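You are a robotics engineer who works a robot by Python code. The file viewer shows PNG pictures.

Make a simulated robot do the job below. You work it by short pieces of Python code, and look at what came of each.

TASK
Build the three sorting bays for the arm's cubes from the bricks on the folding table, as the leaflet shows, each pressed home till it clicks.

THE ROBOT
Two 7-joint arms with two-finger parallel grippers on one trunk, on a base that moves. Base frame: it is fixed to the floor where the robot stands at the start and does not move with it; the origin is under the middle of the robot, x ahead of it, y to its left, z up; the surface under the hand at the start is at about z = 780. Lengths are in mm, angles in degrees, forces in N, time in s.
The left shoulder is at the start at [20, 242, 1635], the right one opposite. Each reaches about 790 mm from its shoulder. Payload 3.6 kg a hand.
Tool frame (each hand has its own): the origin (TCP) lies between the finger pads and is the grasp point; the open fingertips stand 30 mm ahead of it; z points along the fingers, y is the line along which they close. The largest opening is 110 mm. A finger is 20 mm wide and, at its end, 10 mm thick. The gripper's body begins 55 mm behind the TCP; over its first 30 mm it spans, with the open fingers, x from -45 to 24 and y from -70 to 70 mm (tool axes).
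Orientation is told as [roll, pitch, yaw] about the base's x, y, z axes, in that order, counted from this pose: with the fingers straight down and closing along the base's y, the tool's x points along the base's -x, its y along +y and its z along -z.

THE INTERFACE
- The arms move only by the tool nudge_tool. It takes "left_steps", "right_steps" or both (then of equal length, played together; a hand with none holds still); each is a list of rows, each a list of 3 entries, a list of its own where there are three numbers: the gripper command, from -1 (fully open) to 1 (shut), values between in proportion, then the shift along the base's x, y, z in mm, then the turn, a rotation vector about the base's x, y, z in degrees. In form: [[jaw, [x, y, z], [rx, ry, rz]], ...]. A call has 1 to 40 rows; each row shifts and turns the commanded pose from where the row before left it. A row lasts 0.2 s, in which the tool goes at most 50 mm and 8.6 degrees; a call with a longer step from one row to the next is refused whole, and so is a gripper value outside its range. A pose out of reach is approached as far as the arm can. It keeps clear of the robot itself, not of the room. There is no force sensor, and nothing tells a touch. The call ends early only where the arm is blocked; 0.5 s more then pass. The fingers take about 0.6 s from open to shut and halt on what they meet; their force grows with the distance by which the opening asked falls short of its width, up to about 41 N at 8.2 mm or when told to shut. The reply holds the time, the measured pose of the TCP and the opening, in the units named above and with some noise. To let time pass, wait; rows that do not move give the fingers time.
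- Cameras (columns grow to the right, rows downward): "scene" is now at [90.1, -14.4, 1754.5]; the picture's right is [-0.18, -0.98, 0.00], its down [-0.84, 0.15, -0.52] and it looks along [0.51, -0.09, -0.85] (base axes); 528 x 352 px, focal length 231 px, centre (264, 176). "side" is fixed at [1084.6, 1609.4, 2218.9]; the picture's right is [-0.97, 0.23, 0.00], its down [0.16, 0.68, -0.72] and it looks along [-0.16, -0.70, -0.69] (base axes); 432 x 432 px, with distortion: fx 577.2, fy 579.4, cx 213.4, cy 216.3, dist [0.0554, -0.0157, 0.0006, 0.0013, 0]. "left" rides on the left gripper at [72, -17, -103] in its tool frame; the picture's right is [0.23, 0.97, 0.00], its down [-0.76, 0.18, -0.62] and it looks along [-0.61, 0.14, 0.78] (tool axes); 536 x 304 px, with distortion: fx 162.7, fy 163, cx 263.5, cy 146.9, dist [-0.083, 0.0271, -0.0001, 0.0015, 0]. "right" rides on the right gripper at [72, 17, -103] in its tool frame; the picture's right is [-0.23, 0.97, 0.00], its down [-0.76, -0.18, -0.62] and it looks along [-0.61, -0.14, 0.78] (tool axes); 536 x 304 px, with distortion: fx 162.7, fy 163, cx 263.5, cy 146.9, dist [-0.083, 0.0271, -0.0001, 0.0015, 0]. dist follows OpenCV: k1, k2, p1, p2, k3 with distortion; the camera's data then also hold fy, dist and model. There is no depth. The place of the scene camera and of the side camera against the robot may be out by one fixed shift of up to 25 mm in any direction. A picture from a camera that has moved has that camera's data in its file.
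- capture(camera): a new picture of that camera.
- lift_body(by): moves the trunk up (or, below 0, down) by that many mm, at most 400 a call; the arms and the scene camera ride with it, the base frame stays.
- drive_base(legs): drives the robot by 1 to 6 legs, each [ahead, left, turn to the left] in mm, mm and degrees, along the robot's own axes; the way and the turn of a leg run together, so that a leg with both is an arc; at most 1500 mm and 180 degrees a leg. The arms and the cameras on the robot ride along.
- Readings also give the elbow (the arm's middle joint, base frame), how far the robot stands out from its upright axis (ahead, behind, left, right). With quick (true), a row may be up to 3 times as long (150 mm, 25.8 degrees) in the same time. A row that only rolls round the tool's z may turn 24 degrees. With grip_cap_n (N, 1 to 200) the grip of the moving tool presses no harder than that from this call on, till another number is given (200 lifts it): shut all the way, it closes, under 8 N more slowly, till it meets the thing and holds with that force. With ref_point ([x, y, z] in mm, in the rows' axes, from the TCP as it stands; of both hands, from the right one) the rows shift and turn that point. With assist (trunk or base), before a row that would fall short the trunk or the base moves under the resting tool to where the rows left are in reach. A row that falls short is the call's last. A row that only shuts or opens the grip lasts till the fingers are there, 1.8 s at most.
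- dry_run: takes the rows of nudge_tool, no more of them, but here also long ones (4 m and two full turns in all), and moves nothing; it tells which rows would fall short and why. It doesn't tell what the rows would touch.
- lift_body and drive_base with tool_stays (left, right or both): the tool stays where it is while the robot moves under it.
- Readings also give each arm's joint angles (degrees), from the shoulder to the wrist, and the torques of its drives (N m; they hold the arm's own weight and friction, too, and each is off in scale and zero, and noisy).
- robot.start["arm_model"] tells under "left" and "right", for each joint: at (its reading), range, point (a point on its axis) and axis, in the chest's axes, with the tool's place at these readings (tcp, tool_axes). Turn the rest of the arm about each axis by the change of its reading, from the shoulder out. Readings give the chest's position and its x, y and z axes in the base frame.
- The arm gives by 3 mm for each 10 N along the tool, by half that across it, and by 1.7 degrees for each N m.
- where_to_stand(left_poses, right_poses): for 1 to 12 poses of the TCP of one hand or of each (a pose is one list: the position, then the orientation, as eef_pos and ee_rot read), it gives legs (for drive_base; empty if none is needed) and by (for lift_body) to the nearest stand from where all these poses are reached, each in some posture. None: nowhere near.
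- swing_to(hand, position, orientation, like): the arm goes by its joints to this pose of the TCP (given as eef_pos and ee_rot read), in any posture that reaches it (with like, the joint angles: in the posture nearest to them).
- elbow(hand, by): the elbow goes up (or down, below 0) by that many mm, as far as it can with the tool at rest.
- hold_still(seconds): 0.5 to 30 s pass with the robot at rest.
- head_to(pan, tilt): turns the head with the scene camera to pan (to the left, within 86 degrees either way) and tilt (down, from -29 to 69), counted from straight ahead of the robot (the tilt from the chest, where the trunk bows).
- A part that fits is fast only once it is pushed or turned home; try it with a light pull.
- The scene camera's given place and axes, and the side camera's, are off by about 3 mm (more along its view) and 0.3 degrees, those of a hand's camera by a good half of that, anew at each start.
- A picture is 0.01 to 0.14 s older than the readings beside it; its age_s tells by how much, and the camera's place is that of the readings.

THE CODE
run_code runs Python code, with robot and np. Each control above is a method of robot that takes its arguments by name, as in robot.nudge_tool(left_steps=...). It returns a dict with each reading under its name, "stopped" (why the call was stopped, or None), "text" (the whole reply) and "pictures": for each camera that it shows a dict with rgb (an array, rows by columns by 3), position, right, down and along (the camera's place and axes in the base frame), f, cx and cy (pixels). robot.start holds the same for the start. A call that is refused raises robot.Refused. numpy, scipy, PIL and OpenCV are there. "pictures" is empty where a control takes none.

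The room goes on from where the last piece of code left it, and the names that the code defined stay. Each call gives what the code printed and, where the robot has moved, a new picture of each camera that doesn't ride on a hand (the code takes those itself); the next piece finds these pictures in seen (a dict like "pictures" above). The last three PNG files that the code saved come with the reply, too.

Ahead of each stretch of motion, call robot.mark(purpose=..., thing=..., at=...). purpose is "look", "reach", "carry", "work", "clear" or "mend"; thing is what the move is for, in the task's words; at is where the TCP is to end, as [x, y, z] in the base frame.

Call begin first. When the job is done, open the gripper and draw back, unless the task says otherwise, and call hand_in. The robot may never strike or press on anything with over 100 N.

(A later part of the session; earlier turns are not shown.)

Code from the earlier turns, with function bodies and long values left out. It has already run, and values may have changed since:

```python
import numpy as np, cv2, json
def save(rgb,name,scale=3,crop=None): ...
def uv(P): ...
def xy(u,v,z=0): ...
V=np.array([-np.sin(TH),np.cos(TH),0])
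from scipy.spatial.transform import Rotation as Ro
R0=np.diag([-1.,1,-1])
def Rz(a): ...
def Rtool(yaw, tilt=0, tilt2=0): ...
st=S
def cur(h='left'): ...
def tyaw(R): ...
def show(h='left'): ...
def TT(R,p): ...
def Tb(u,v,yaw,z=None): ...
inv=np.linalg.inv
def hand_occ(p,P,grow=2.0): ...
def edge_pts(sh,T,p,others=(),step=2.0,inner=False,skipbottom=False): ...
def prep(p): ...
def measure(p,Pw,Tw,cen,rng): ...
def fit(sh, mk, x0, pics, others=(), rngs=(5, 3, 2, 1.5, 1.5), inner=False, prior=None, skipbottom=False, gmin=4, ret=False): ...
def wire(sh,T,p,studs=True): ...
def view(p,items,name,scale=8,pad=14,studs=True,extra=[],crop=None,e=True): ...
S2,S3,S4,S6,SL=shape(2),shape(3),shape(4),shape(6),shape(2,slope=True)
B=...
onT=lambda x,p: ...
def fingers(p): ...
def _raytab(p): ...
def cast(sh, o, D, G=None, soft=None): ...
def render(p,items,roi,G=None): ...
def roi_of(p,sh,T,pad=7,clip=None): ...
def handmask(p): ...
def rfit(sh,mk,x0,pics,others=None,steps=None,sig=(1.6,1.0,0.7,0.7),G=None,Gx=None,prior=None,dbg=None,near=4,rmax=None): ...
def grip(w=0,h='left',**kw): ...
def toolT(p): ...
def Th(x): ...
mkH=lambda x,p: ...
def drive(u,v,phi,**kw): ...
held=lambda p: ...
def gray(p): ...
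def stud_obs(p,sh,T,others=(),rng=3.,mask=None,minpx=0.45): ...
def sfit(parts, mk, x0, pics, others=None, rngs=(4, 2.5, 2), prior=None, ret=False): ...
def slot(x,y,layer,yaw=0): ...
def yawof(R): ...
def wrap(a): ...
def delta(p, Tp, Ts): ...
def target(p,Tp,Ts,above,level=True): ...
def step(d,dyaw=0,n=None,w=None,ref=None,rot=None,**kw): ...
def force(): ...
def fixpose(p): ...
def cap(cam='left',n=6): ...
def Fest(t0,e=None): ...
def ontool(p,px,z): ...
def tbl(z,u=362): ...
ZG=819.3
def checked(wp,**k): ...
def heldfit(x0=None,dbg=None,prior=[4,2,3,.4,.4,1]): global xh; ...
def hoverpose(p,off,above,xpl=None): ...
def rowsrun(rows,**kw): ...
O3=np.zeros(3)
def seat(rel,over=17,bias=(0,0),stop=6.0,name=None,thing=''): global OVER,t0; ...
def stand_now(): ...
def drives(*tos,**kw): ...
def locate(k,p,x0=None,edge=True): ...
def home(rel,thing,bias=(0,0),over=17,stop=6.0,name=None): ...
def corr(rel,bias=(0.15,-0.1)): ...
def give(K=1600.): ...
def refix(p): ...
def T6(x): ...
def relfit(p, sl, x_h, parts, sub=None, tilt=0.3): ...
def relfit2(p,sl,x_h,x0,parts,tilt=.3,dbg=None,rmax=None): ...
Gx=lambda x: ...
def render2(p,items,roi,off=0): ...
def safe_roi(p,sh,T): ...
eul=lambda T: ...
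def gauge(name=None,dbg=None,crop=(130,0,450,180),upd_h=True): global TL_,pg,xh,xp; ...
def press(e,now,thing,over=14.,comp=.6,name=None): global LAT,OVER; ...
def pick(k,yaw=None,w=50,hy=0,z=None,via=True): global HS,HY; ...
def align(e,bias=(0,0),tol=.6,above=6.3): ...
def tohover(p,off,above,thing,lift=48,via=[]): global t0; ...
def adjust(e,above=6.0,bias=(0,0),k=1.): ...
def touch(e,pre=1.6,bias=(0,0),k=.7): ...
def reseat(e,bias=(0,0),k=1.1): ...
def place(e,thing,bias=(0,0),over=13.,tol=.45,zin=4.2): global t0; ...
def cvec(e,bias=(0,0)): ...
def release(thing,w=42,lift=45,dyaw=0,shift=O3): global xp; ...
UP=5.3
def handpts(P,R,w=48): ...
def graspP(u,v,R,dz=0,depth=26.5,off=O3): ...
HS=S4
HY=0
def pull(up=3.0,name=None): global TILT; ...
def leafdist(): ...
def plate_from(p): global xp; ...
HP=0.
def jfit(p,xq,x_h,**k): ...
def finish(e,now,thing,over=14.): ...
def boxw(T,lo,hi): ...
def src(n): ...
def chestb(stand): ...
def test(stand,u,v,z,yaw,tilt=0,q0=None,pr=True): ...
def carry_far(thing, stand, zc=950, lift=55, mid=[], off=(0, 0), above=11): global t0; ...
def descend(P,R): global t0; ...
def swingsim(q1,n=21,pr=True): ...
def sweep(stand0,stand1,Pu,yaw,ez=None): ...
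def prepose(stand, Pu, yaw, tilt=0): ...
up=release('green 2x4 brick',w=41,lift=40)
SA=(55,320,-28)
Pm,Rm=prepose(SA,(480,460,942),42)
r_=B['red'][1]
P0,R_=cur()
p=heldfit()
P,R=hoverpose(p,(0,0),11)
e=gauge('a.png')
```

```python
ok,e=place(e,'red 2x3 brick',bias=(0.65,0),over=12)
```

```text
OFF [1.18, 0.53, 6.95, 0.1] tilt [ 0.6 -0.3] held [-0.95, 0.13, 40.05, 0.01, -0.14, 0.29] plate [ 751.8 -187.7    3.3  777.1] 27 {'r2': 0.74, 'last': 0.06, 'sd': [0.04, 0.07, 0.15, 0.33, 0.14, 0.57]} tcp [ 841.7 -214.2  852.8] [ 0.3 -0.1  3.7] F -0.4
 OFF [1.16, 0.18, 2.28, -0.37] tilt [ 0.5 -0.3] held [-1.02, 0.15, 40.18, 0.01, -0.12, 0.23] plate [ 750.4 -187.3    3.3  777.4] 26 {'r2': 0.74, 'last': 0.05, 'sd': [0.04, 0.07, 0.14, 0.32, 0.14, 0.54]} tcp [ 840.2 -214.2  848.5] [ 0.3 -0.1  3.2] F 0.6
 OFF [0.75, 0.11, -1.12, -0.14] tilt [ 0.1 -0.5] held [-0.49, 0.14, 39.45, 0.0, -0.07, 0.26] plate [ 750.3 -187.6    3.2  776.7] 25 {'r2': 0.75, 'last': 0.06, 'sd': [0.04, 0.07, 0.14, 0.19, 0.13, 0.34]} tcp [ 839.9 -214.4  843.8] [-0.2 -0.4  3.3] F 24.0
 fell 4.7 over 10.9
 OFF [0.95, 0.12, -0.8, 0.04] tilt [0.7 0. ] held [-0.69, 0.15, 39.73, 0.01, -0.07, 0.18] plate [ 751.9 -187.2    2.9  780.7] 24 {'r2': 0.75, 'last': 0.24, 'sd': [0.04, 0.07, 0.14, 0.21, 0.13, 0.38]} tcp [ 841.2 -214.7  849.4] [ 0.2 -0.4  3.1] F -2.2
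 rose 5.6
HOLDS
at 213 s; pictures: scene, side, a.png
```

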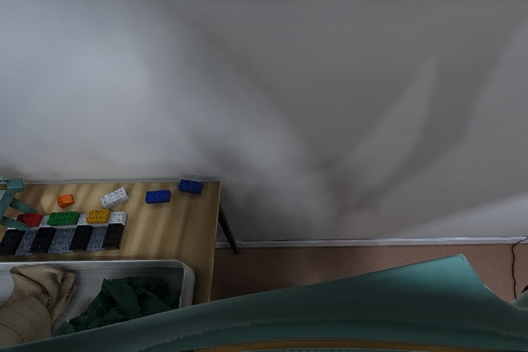

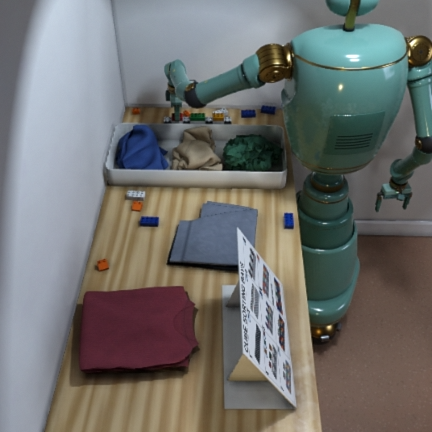

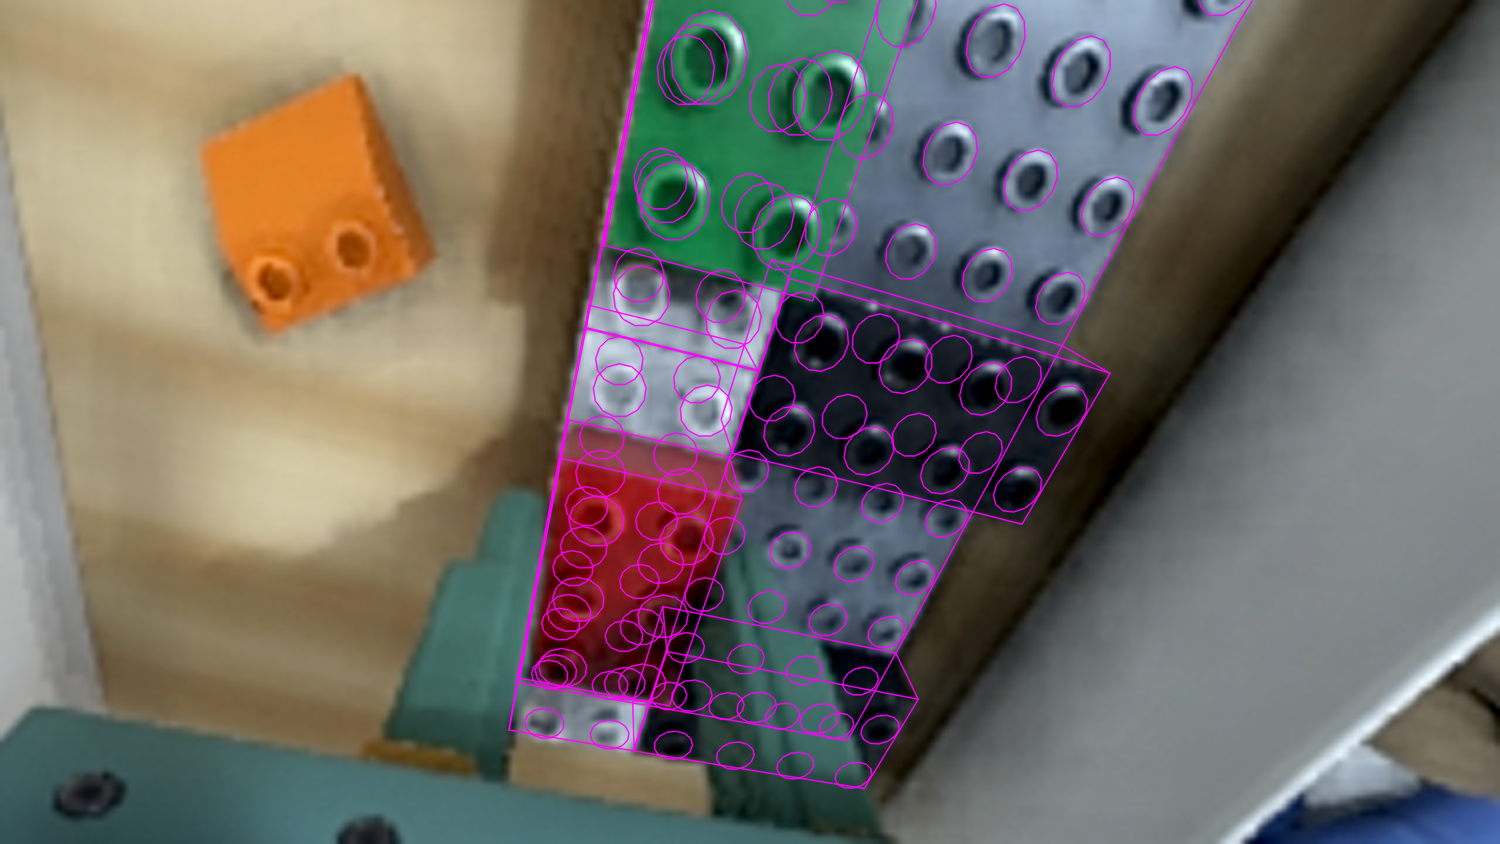

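```python
up=release('red 2x3 brick',w=41,lift=40)
b_=B['blueC'][1]; robot.mark(purpose='reach',thing='blue 2x4 brick',at=[float(x) for x in xy(b_[0],b_[1],ZG)])
checked([up,(xy(760,-228,908),Rtool(-15),55),(xy(570,-280,895),Rtool(-78),84),(xy(b_[0],b_[1]+2,862),Rtool(b_[2]-90),84)],v=45,blend=25); show()
p=cap(); save(p['rgb'],'a.png',2.5)
locate('blueC',p); locate('blueD',p); view(p,[(S4,Tb(*B['blueC'][1])),(S4,Tb(*B['blueD'][1]))],'b.png',pad=20)
```

```text
released w 41.4
t 217.8 stopped None left tcp [ 534.3 -287.4  862.3] rot [ -0.3  -0.3 -83. ] w 83.7 elbow [ 650.9  -19.8 1039.2] q [36.7, 30.6, -42.4, 92.0, 83.3, -119.2, 74.7] stand [ 234.1  123.8  -80.2 -369.5]
blueC [([535.8, -292.5, 5.3], 0.79), ([535.8, -292.5, 5.2], 0.79)] [0.18, 0.16, 0.42]
blueD [([446.9, -324.7, -11.1], 0.83), ([446.9, -324.8, -11.3], 0.83)] [0.18, 0.23, 0.64]
at 218 s; pictures: scene, side, a.png, b.png
```

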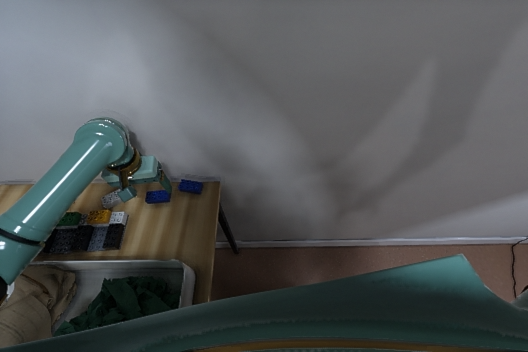

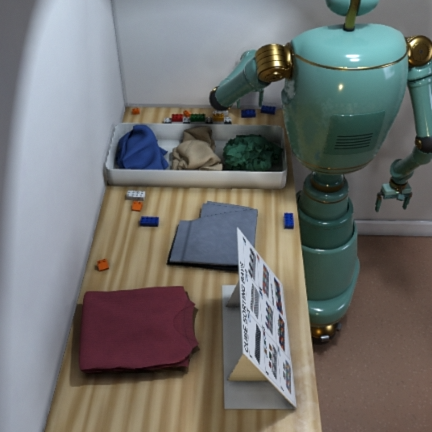

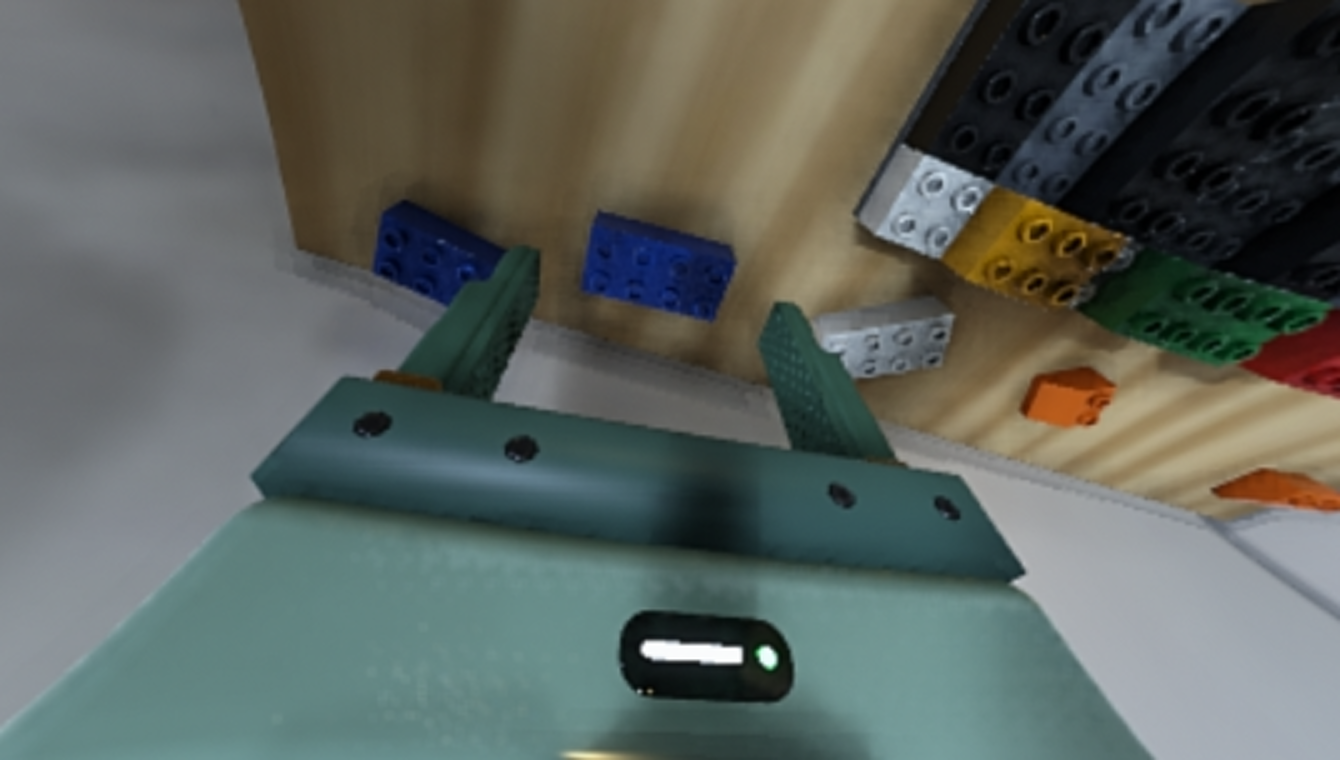

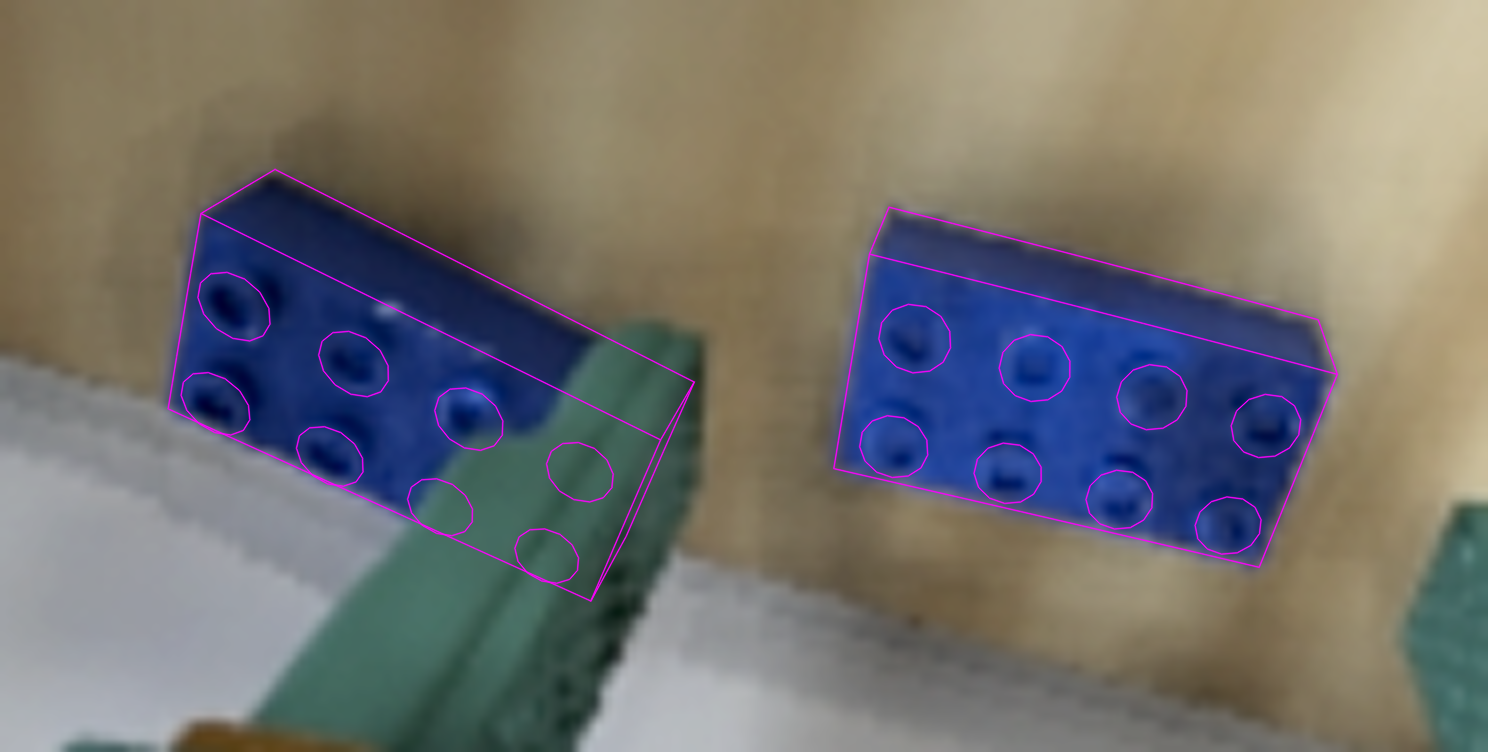

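```python
p=pick('blueC',yaw=B['blueC'][1][2]-90,w=78,hy=90,via=False)
assert 61<st['left_grip_width']<63.6
SLOT=slot(-128,-16,1,90)
P,R=hoverpose(p,(-5,0),11); print(uv(P),tyaw(R))
e=tohover(p,(-5,0),11,'blue 2x4 brick',lift=50,via=[(xy(570,-235,890),Rtool(-25),0)])
```

```text
t 218.7 stopped None left tcp [ 536.9 -292.9  818. ] rot [ -0.    0.4 -84.7] w 78.1 elbow [ 633.3  -25.5 1027.4] q [35.5, 27.6, -43.2, 83.5, 75.6, -110.7, 64.7] stand [ 234.   123.8  -80.2 -369.5]
 held [-0.59, -0.04, 39.49, -0.0, -0.19, 0.14] 0.76 [0.34, 0.18, 0.59, 0.15, 0.35, 0.31] w 62.2
[ 619.3 -209.9  856.8] [0. 0. 3.]
t 223.0 stopped None left tcp [ 618.8 -208.1  857.1] rot [ 0.2 -0.3  2.6] w 62.2 elbow [ 710.1   61.5 1057. ] q [22.4, 46.5, -33.0, 104.2, 85.2, -113.2, 152.7] stand [ 234.2  123.8  -80.2 -369.4]
 OFF [-5.09, 1.71, 12.35, -0.19] tilt [0.5 0.1] held [-0.42, 0.11, 39.26, 0.0, -0.14, -0.15] plate [ 752.  -186.9    2.9  777.6] 6 {'r2': 0.78, 'last': 0.23, 'sd': [0.2, 0.15, 0.31, 0.27, 0.13, 0.49]} tcp [ 618.8 -208.1  857.1] [ 0.2 -0.3  2.6] F -0.0
at 223 s; pictures: scene, side, b.png, a.png
```

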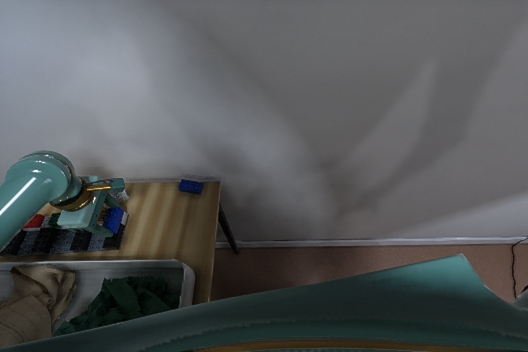

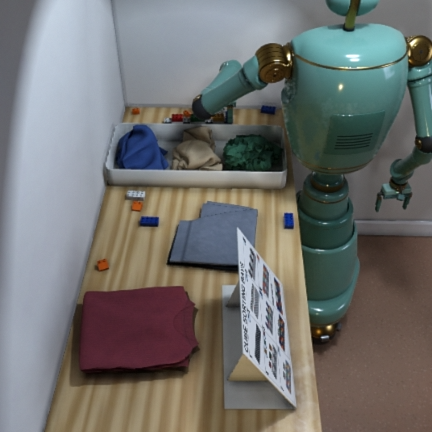

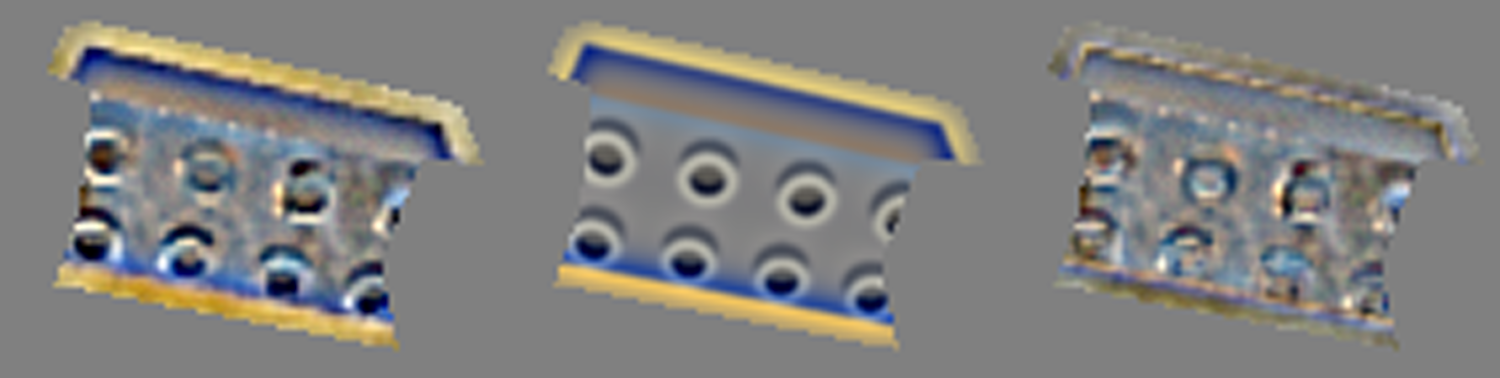

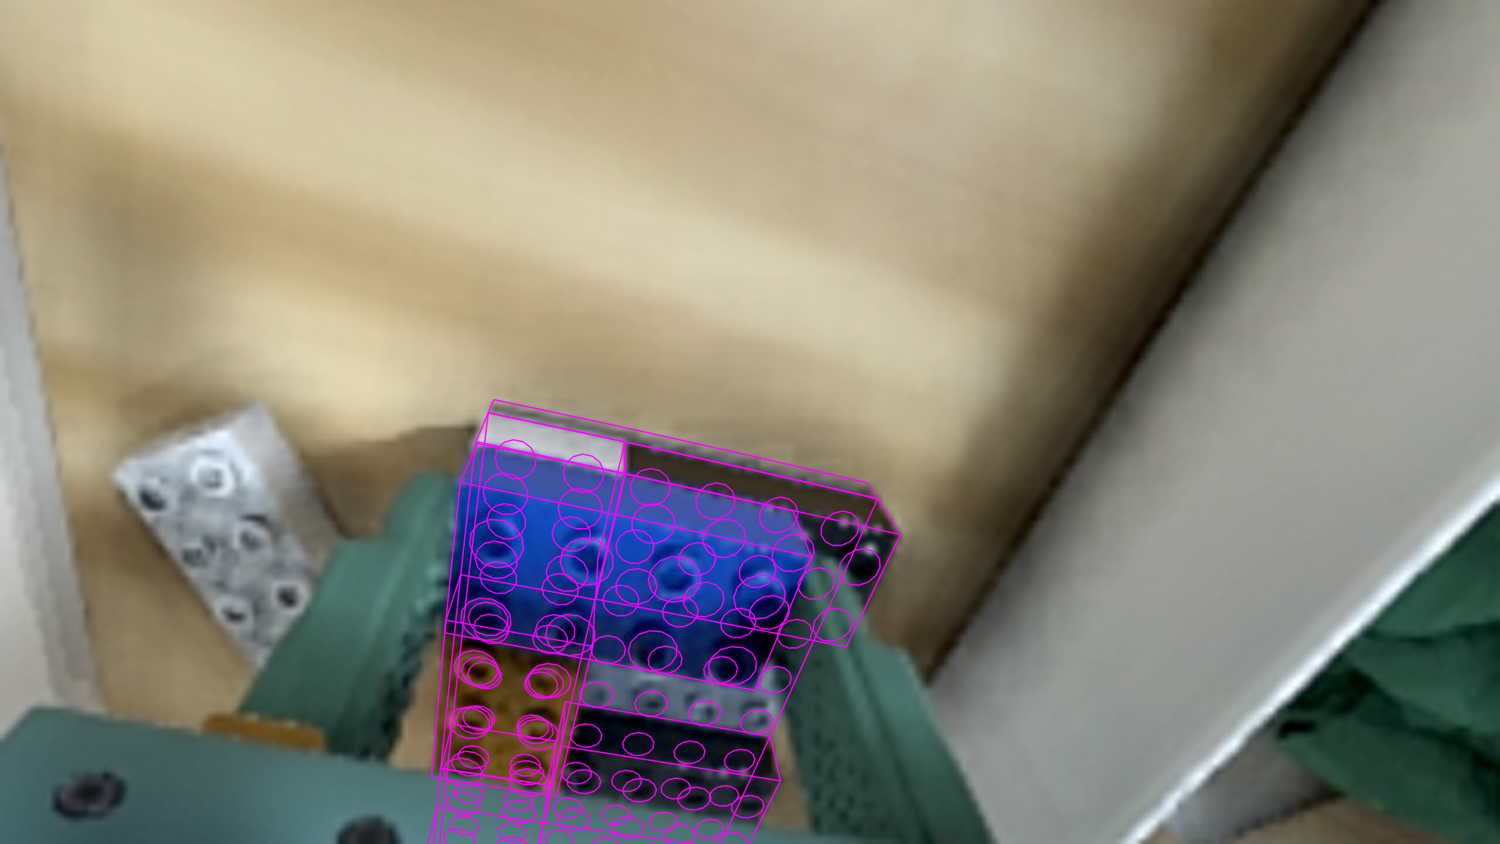

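```python
e=gauge(); 
adjust(e,above=6.8,bias=(0.9,0)); e=gauge('a.png',dbg='b.png',crop=(190,60,370,180)); e2=gauge()
```

```text
OFF [-5.13, 1.74, 12.39, -0.15] tilt [0.5 0.1] held [-0.37, 0.1, 39.21, 0.0, -0.13, -0.24] plate [ 752.  -186.8    3.   777.7] 6 {'r2': 0.78, 'last': 0.23, 'sd': [0.21, 0.15, 0.31, 0.27, 0.13, 0.49]} tcp [ 618.8 -208.1  857.1] [ 0.2 -0.3  2.6] F -0.0
 OFF [-0.77, 0.56, 7.99, -0.6] tilt [ 0.4 -0.2] held [-0.01, 0.02, 38.42, -0.0, -0.15, 0.24] plate [ 752.4 -188.     3.   777.1] 7 {'r2': 0.77, 'last': 0.11, 'sd': [0.17, 0.14, 0.29, 0.25, 0.13, 0.47]} tcp [ 624.3 -210.1  850.8] [ 0.2 -0.3  2.6] F 0.6
 OFF [-0.77, 0.55, 8.05, -0.66] tilt [ 0.4 -0.2] held [-0.01, 0.01, 38.43, 0.0, -0.14, 0.3] plate [ 752.5 -188.     3.   776.9] 7 {'r2': 0.77, 'last': 0.1, 'sd': [0.18, 0.14, 0.31, 0.26, 0.13, 0.48]} tcp [ 624.3 -210.1  850.8] [ 0.2 -0.3  2.6] F 0.6
at 224 s; pictures: scene, side, b.png, a.png
```

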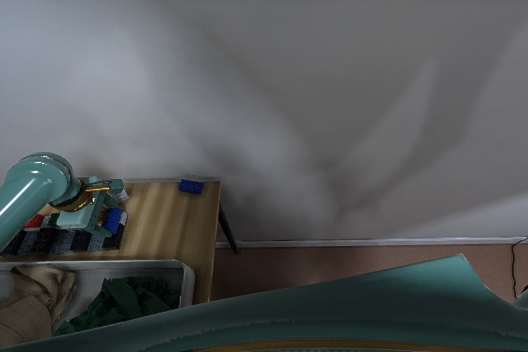

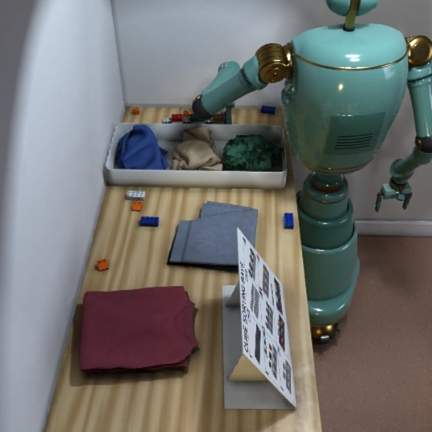

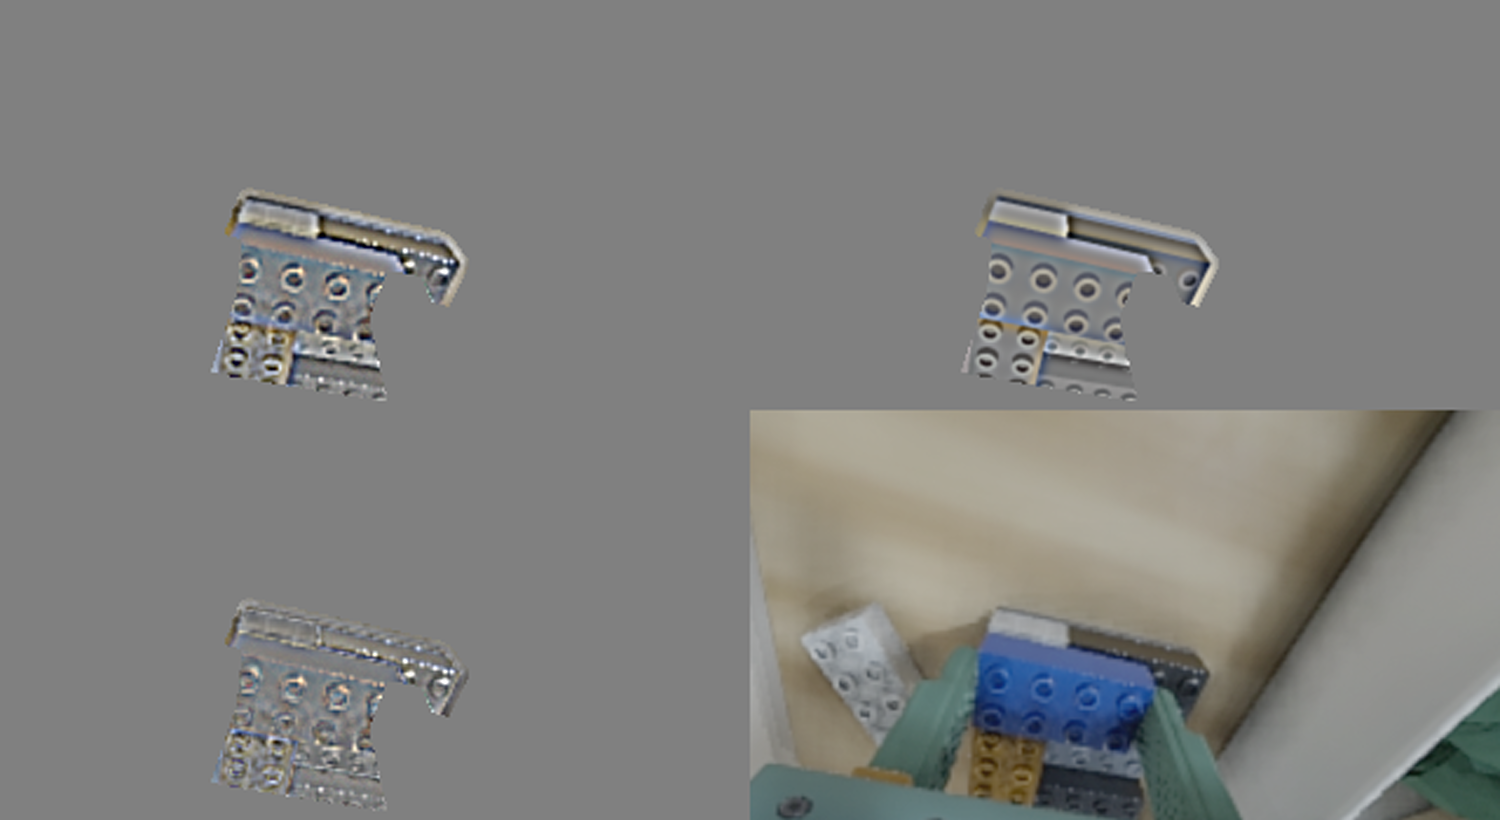

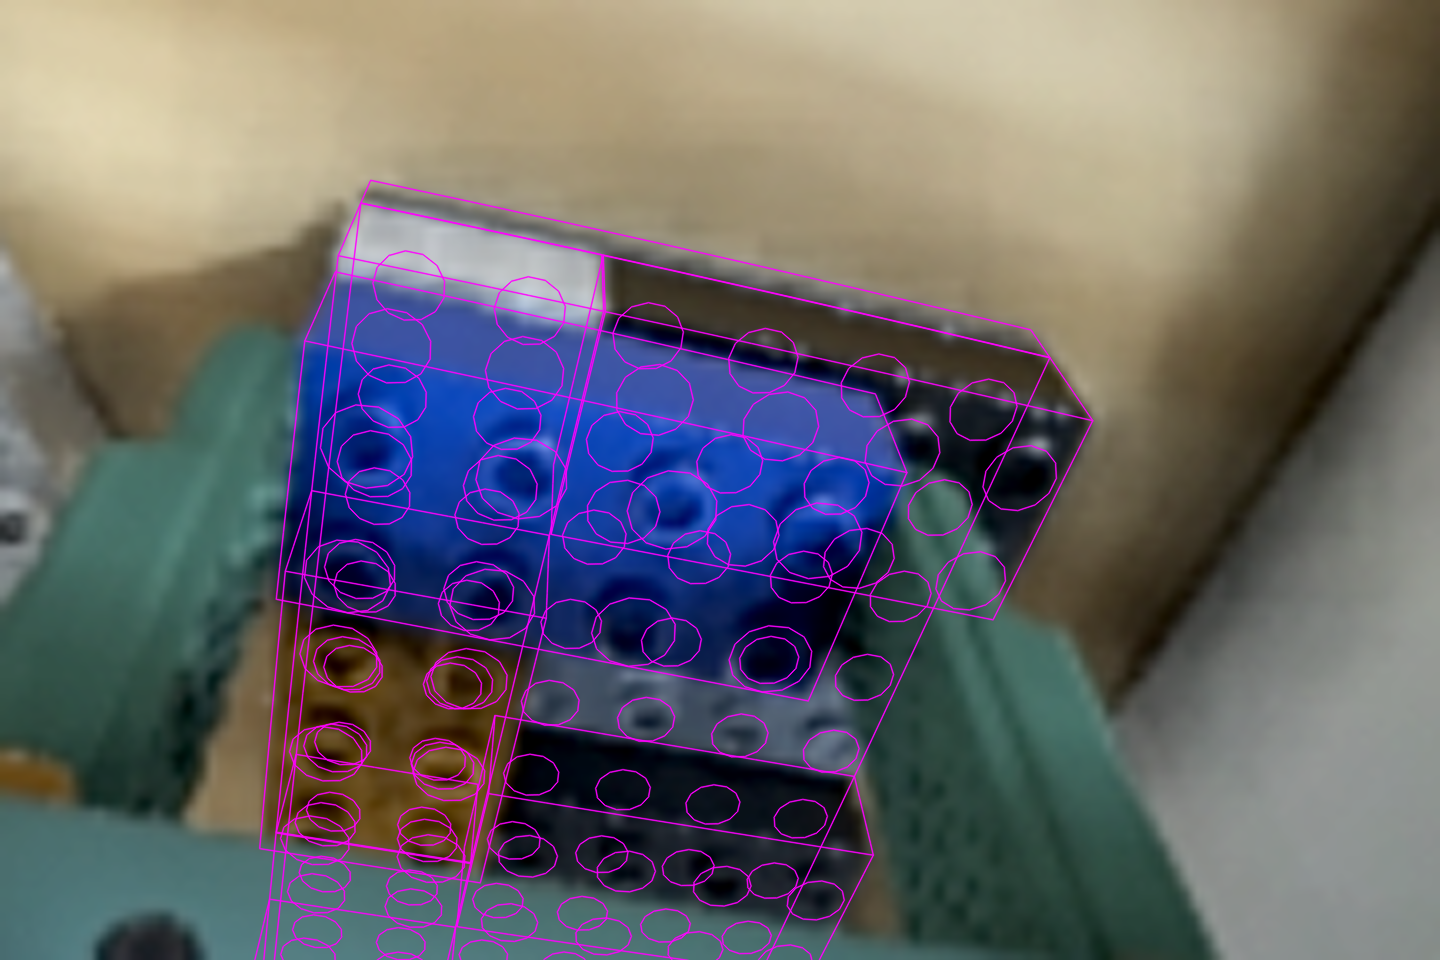

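```python
ok,e=place(np.r_[e2[:2],7.5,e2[3]],'blue 2x4 brick',bias=(-0.2,0),over=12)
```

```text
OFF [0.04, 0.1, 3.55, -0.08] tilt [0.3 0.1] held [-0.18, 0.03, 38.73, 0.0, -0.11, 0.44] plate [ 751.5 -188.3    2.9  778.4] 6 {'r2': 0.77, 'last': 0.18, 'sd': [0.16, 0.13, 0.26, 0.28, 0.13, 0.51]} tcp [ 624.1 -210.7  848.4] [-0.  -0.1  3.3] F 3.6
 OFF [0.11, 0.13, -0.35, 0.12] tilt [0.1 0. ] held [-0.26, 0.09, 39.05, 0.01, -0.07, 0.35] plate [ 751.4 -189.3    2.8  777.8] 5 {'r2': 0.78, 'last': 0.12, 'sd': [0.15, 0.12, 0.23, 0.18, 0.13, 0.37]} tcp [ 623.8 -211.4  844.5] [-0.1 -0.3  3.3] F 33.0
 fell 3.9 over 11.6
 OFF [0.33, 0.18, -0.64, 0.21] tilt [0.3 0.5] held [-0.35, 0.11, 39.28, -0.0, -0.07, 0.26] plate [ 751.9 -187.4    2.5  778.3] 5 {'r2': 0.79, 'last': 0.19, 'sd': [0.16, 0.12, 0.25, 0.2, 0.13, 0.38]} tcp [ 624.5 -208.9  844.9] [ 0.1 -0.   3. ] F -2.2
 rose 0.4
CHECK
at 227 s; pictures: scene, side, a.png
```

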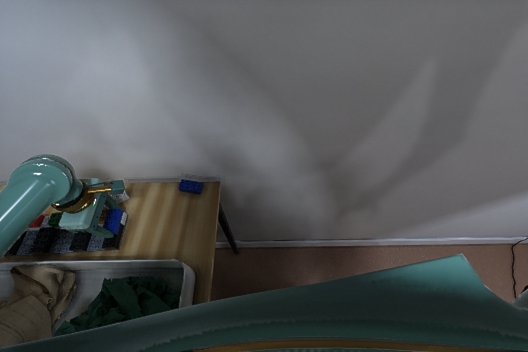

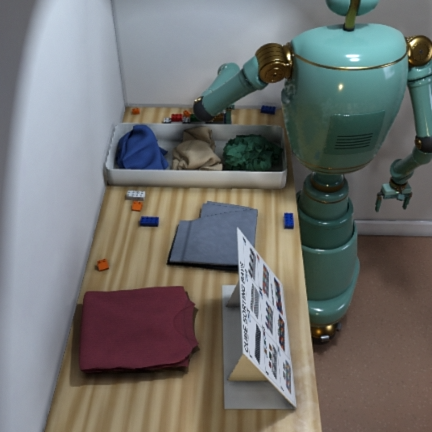

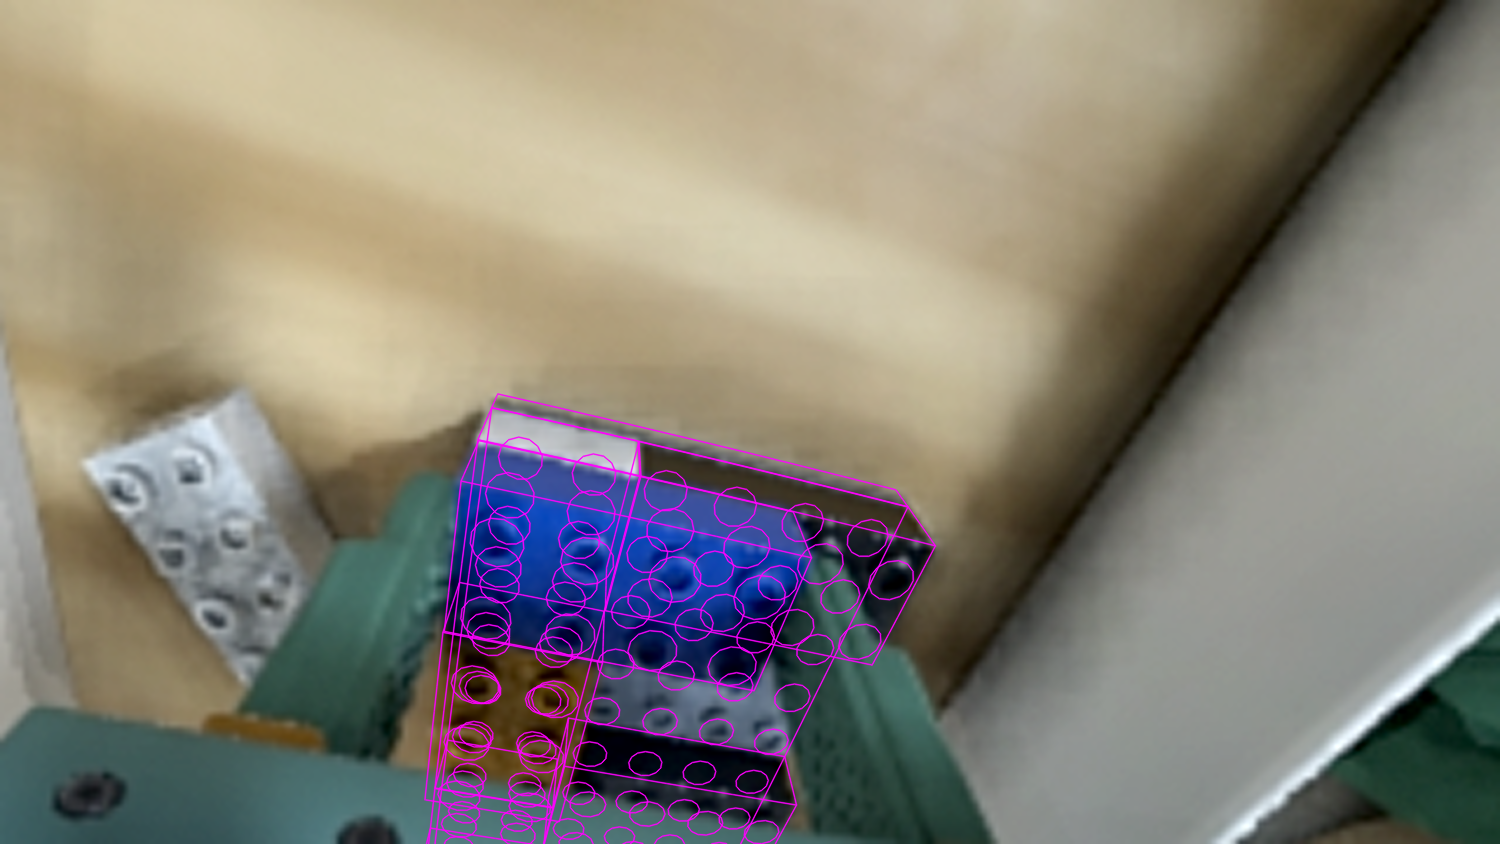

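```python
def pullmore(d=2.5):
    global OVER,LAT,UP
    u0=UP; OVER=0; LAT=O3; r=pull(d,'a.png'); UP+=u0; print('total rise',round(UP,2),'HOLDS' if r[2]<.8 and UP>1.8 else 'CHECK'); return r
r=pullmore(2.6)
```

```text
OFF [0.42, 0.2, -0.71, 0.17] tilt [0.4 0.5] held [-0.42, 0.12, 39.41, -0.0, -0.1, 0.3] plate [ 751.5 -188.5    2.6  781.5] 5 {'r2': 0.78, 'last': 0.19, 'sd': [0.17, 0.12, 0.26, 0.19, 0.13, 0.36]} tcp [ 624.5 -210.5  847.9] [0.3 0.3 3.1] F -2.6
 rose 3.0
total rise 3.4 HOLDS
at 228 s; pictures: scene, side, a.png
```

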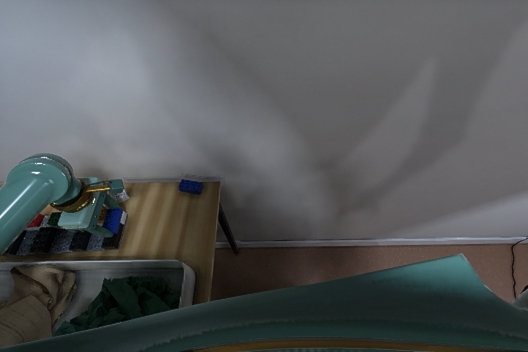

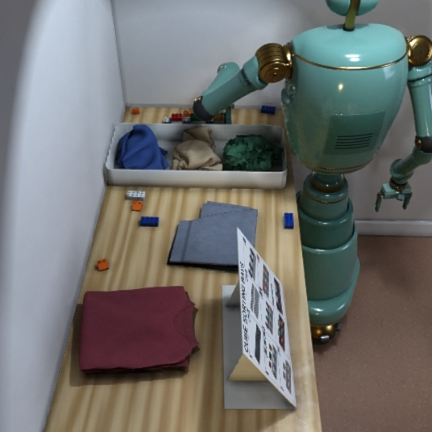

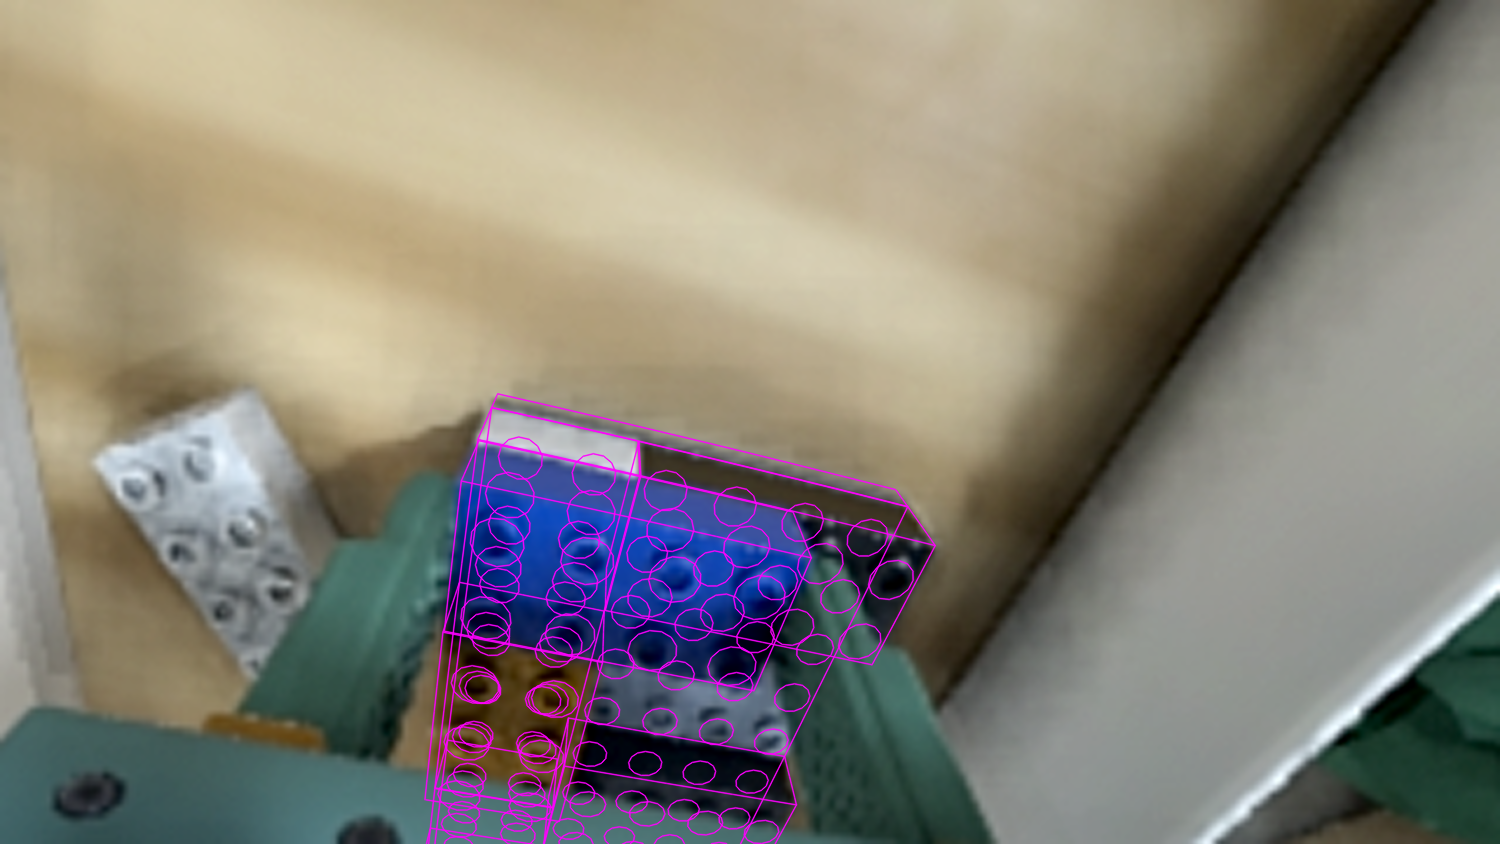

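```python
def target(p,Tp,Ts,above,level=True):
    d,dy,Tc=delta(p,Tp,Ts); P,R=p['Ttool'][:3,3],p['Ttool'][:3,:3]
    Rn=Rz(dy)@R
    if level: Rn=Rtool(tyaw(Rn)[2],HP)
    dR=Rn@R.T
    return Tc[:3,3]+d+[0,0,above]+dR@(P-Tc[:3,3]),Rn
def realpts(P,R,w):
    pts=[[x,y,z] for x in(-24,24) for y in(-62,62) for z in(-55,-110)]+[[-45,y,z] for y in(-22,22) for z in(-55,-110)]+[[x,s*(w/2+t),z] for x in(-10,10) for s in(1,-1) for t,z in((10,30),(17,8),(0,30))]
    pts+=[[73+a,-16+b,-103+c] for a in(-18,18) for b in(-18,18) for c in(-18,18)]+[[52*np.cos(a),52*np.sin(a),z] for a in np.arange(0,6.3,.4) for z in(-125,-230)]
    return uv(np.array(pts)@R.T+P)
def gpose(k,dyaw,tilt,off=0,dz=0):
    u_,v_,a_=B[k][1]; R=Rtool(a_+dyaw,tilt); hd=np.radians(a_+dyaw)
    return graspP(u_-off*np.cos(hd),v_-off*np.sin(hd),R,dz=dz),R
def heldinit(k,dyaw):
    global HS,HY,HP
    HS=B[k][0]; HY=-dyaw; P,R=cur(); T=inv(TT(R,P))@Tb(*B[k][1]); a=Ro.from_matrix(T[:3,:3]@(R0@Rz(HY)).T).as_euler('xyz',degrees=True)
    x0=np.r_[T[0,3],0,T[2,3],0,a[1],a[2]*.5]; print('x0',x0.round(2)); return x0
Pg,Rg=gpose('blueD',-90,15,off=2.5,dz=1.5); q_=realpts(Pg,Rg,78); print(uv(Pg),q_.min(0))
Ph=Pg-Rg[:,2]*42
up=release('blue 2x4 brick',w=74,lift=36)
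robot.mark(purpose='reach',thing='blue 2x4 brick',at=[float(x) for x in Pg])
checked([up,(xy(560,-235,895),Rtool(-35,5),78),(Ph+[0,0,15]+V*14,Rtool(-95,15),80),(Ph,Rg,80)],v=45,blend=25); show()
p=cap(); save(p['rgb'],'a.png',2.5)
locate('blueD',p); view(p,[(S4,Tb(*B['blueD'][1]))],'b.png',pad=30)
```

```text
[ 448.7 -315.5  820.1] [ 386.1 -348.4  788.5]
released w 74.0
t 232.6 stopped None left tcp [ 450.9 -305.4  860.3] rot [   0.2  -15.2 -101.2] w 79.4 elbow [ 634.   -27.6 1029.8] q [37.0, 27.8, -52.7, 98.9, 65.5, -101.1, 60.8] stand [ 235.9  123.1  -80.2 -370.1]
blueD [([448.6, -323.7, -10.7], 0.8), ([448.6, -323.7, -10.7], 0.8)] [0.17, 0.17, 0.42]
at 233 s; pictures: scene, side, a.png, b.png
```

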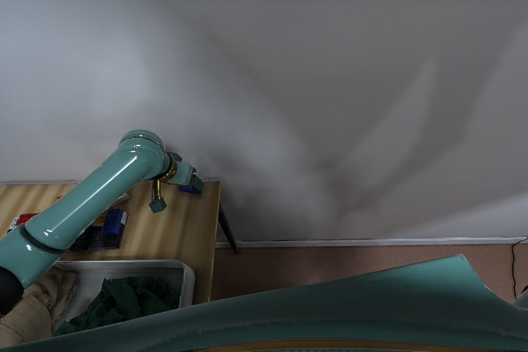

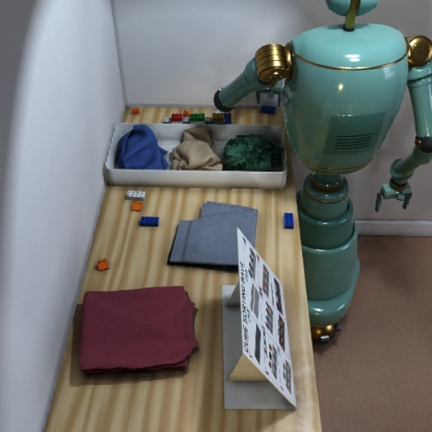

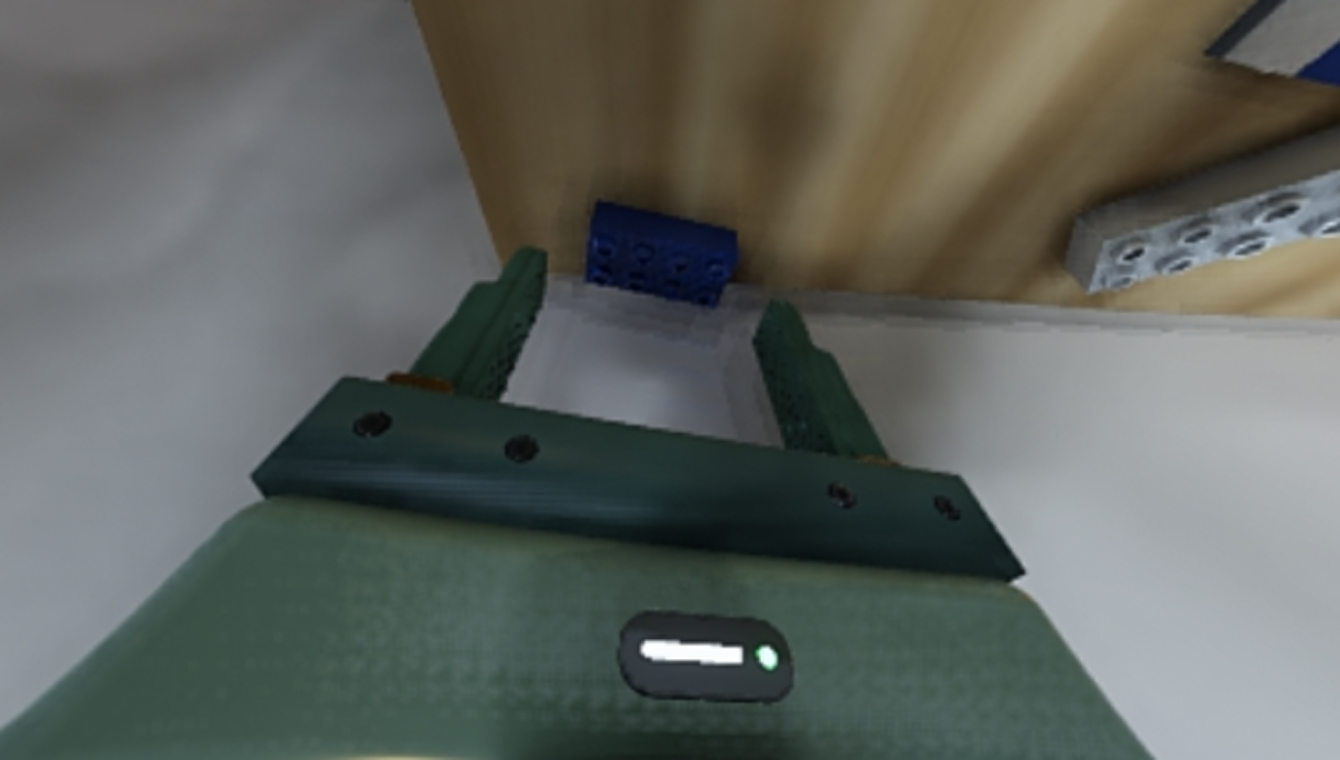

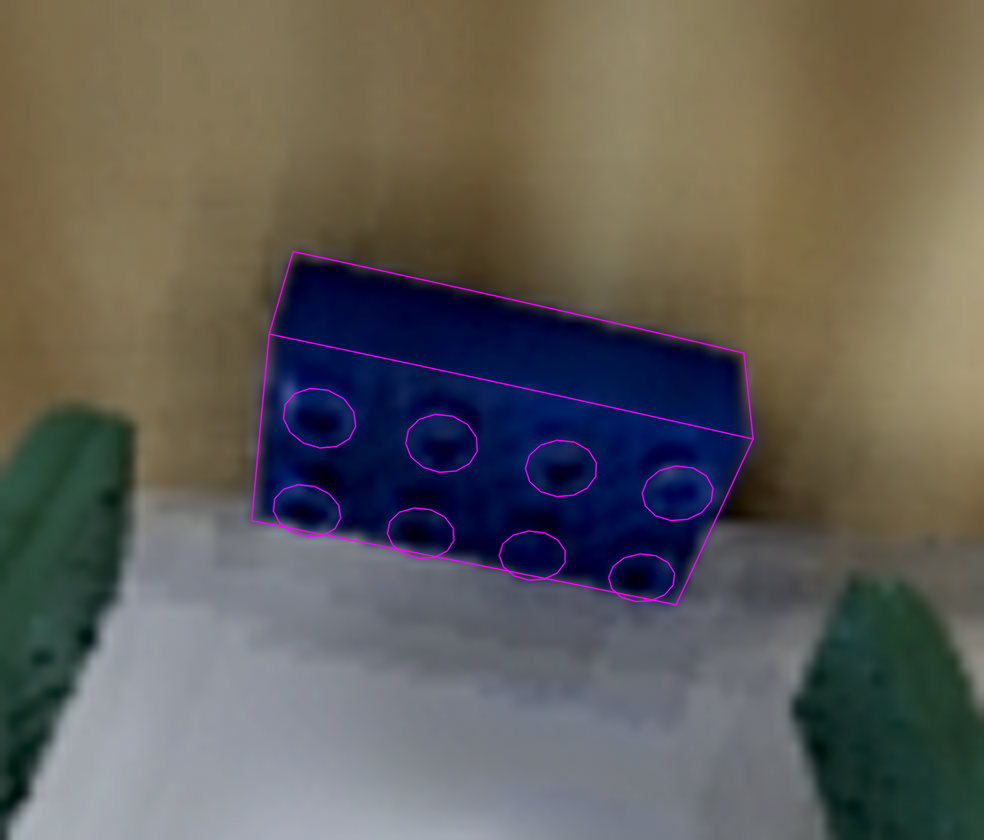

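```python
Pg,Rg=gpose('blueD',-90,15,off=2.0,dz=1.5); print(realpts(Pg,Rg,78).min(0))
checked([(Pg,Rg,78)],v=40); show(); x0=heldinit('blueD',-90); HP=x0[4]; ZPICK=cur()[0][2]
grip(0); p=heldfit(x0,prior=[4,1,2,.15,.4,.7],dbg='b.png')
assert 61<st['left_grip_width']<63
SLOT=slot(128,-16,1,90)
P,R=hoverpose(p,(5,0),11); print(uv(P),tyaw(R)); robot.mark(purpose='carry',thing='blue 2x4 brick',at=[float(x) for x in P-[0,0,11]])
P0,R_=cur()
checked([(P0-R_[:,2]*45,R_,0),(xy(560,-232,900),Rtool(-60,HP),0),(xy(800,-200,908),R,0),(P+[0,0,38],R,0),(P,R,0)],blend=22,v=44); show(); t0=np.array(st['left_joint torques'])
e=gauge('a.png'); print('true height',cur()[0][2]-ZPICK-25.8)
```

```text
[ 387.6 -347.8  788.5]
t 233.5 stopped None left tcp [ 450.3 -312.5  818.1] rot [  -0.1  -15.1 -100.8] w 78.5 elbow [ 622.2  -25.5 1020.6] q [35.7, 25.3, -53.7, 90.6, 59.7, -92.3, 54.7] stand [ 235.8  123.1  -80.2 -370.1]
x0 [-1.2  0.  38.8  0.  15.1 -0.1]
 held [-0.19, -0.09, 41.91, -0.01, 15.0, 0.07] 0.86 [0.26, 0.13, 0.43, 0.14, 0.31, 0.24] w 62.3
[ 874.  -198.9  857.7] [  0.  -15.1   2.7]
t 238.6 stopped None left tcp [ 874.8 -201.4  857. ] rot [  0.1 -15.1   3. ] w 62.3 elbow [ 742.7   68.  1095.6] q [25.7, 54.5, -22.4, 72.1, 71.8, -96.2, 112.2] stand [ 235.9  123.2  -80.2 -370. ]
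 OFF [4.86, -2.07, 11.73, 0.09] tilt [ 0.4 -0.1] held [0.46, -0.04, 41.32, -0.01, 15.02, 0.08] plate [ 751.4 -189.6    2.9  776.8] 22 {'r2': 0.75, 'last': 0.21, 'sd': [0.06, 0.08, 0.16, 0.31, 0.12, 0.47]} tcp [ 874.8 -201.4  857. ] [  0.1 -15.1   3. ] F -0.0
true height 13.099999999999977
at 239 s; pictures: scene, side, b.png, a.png
```

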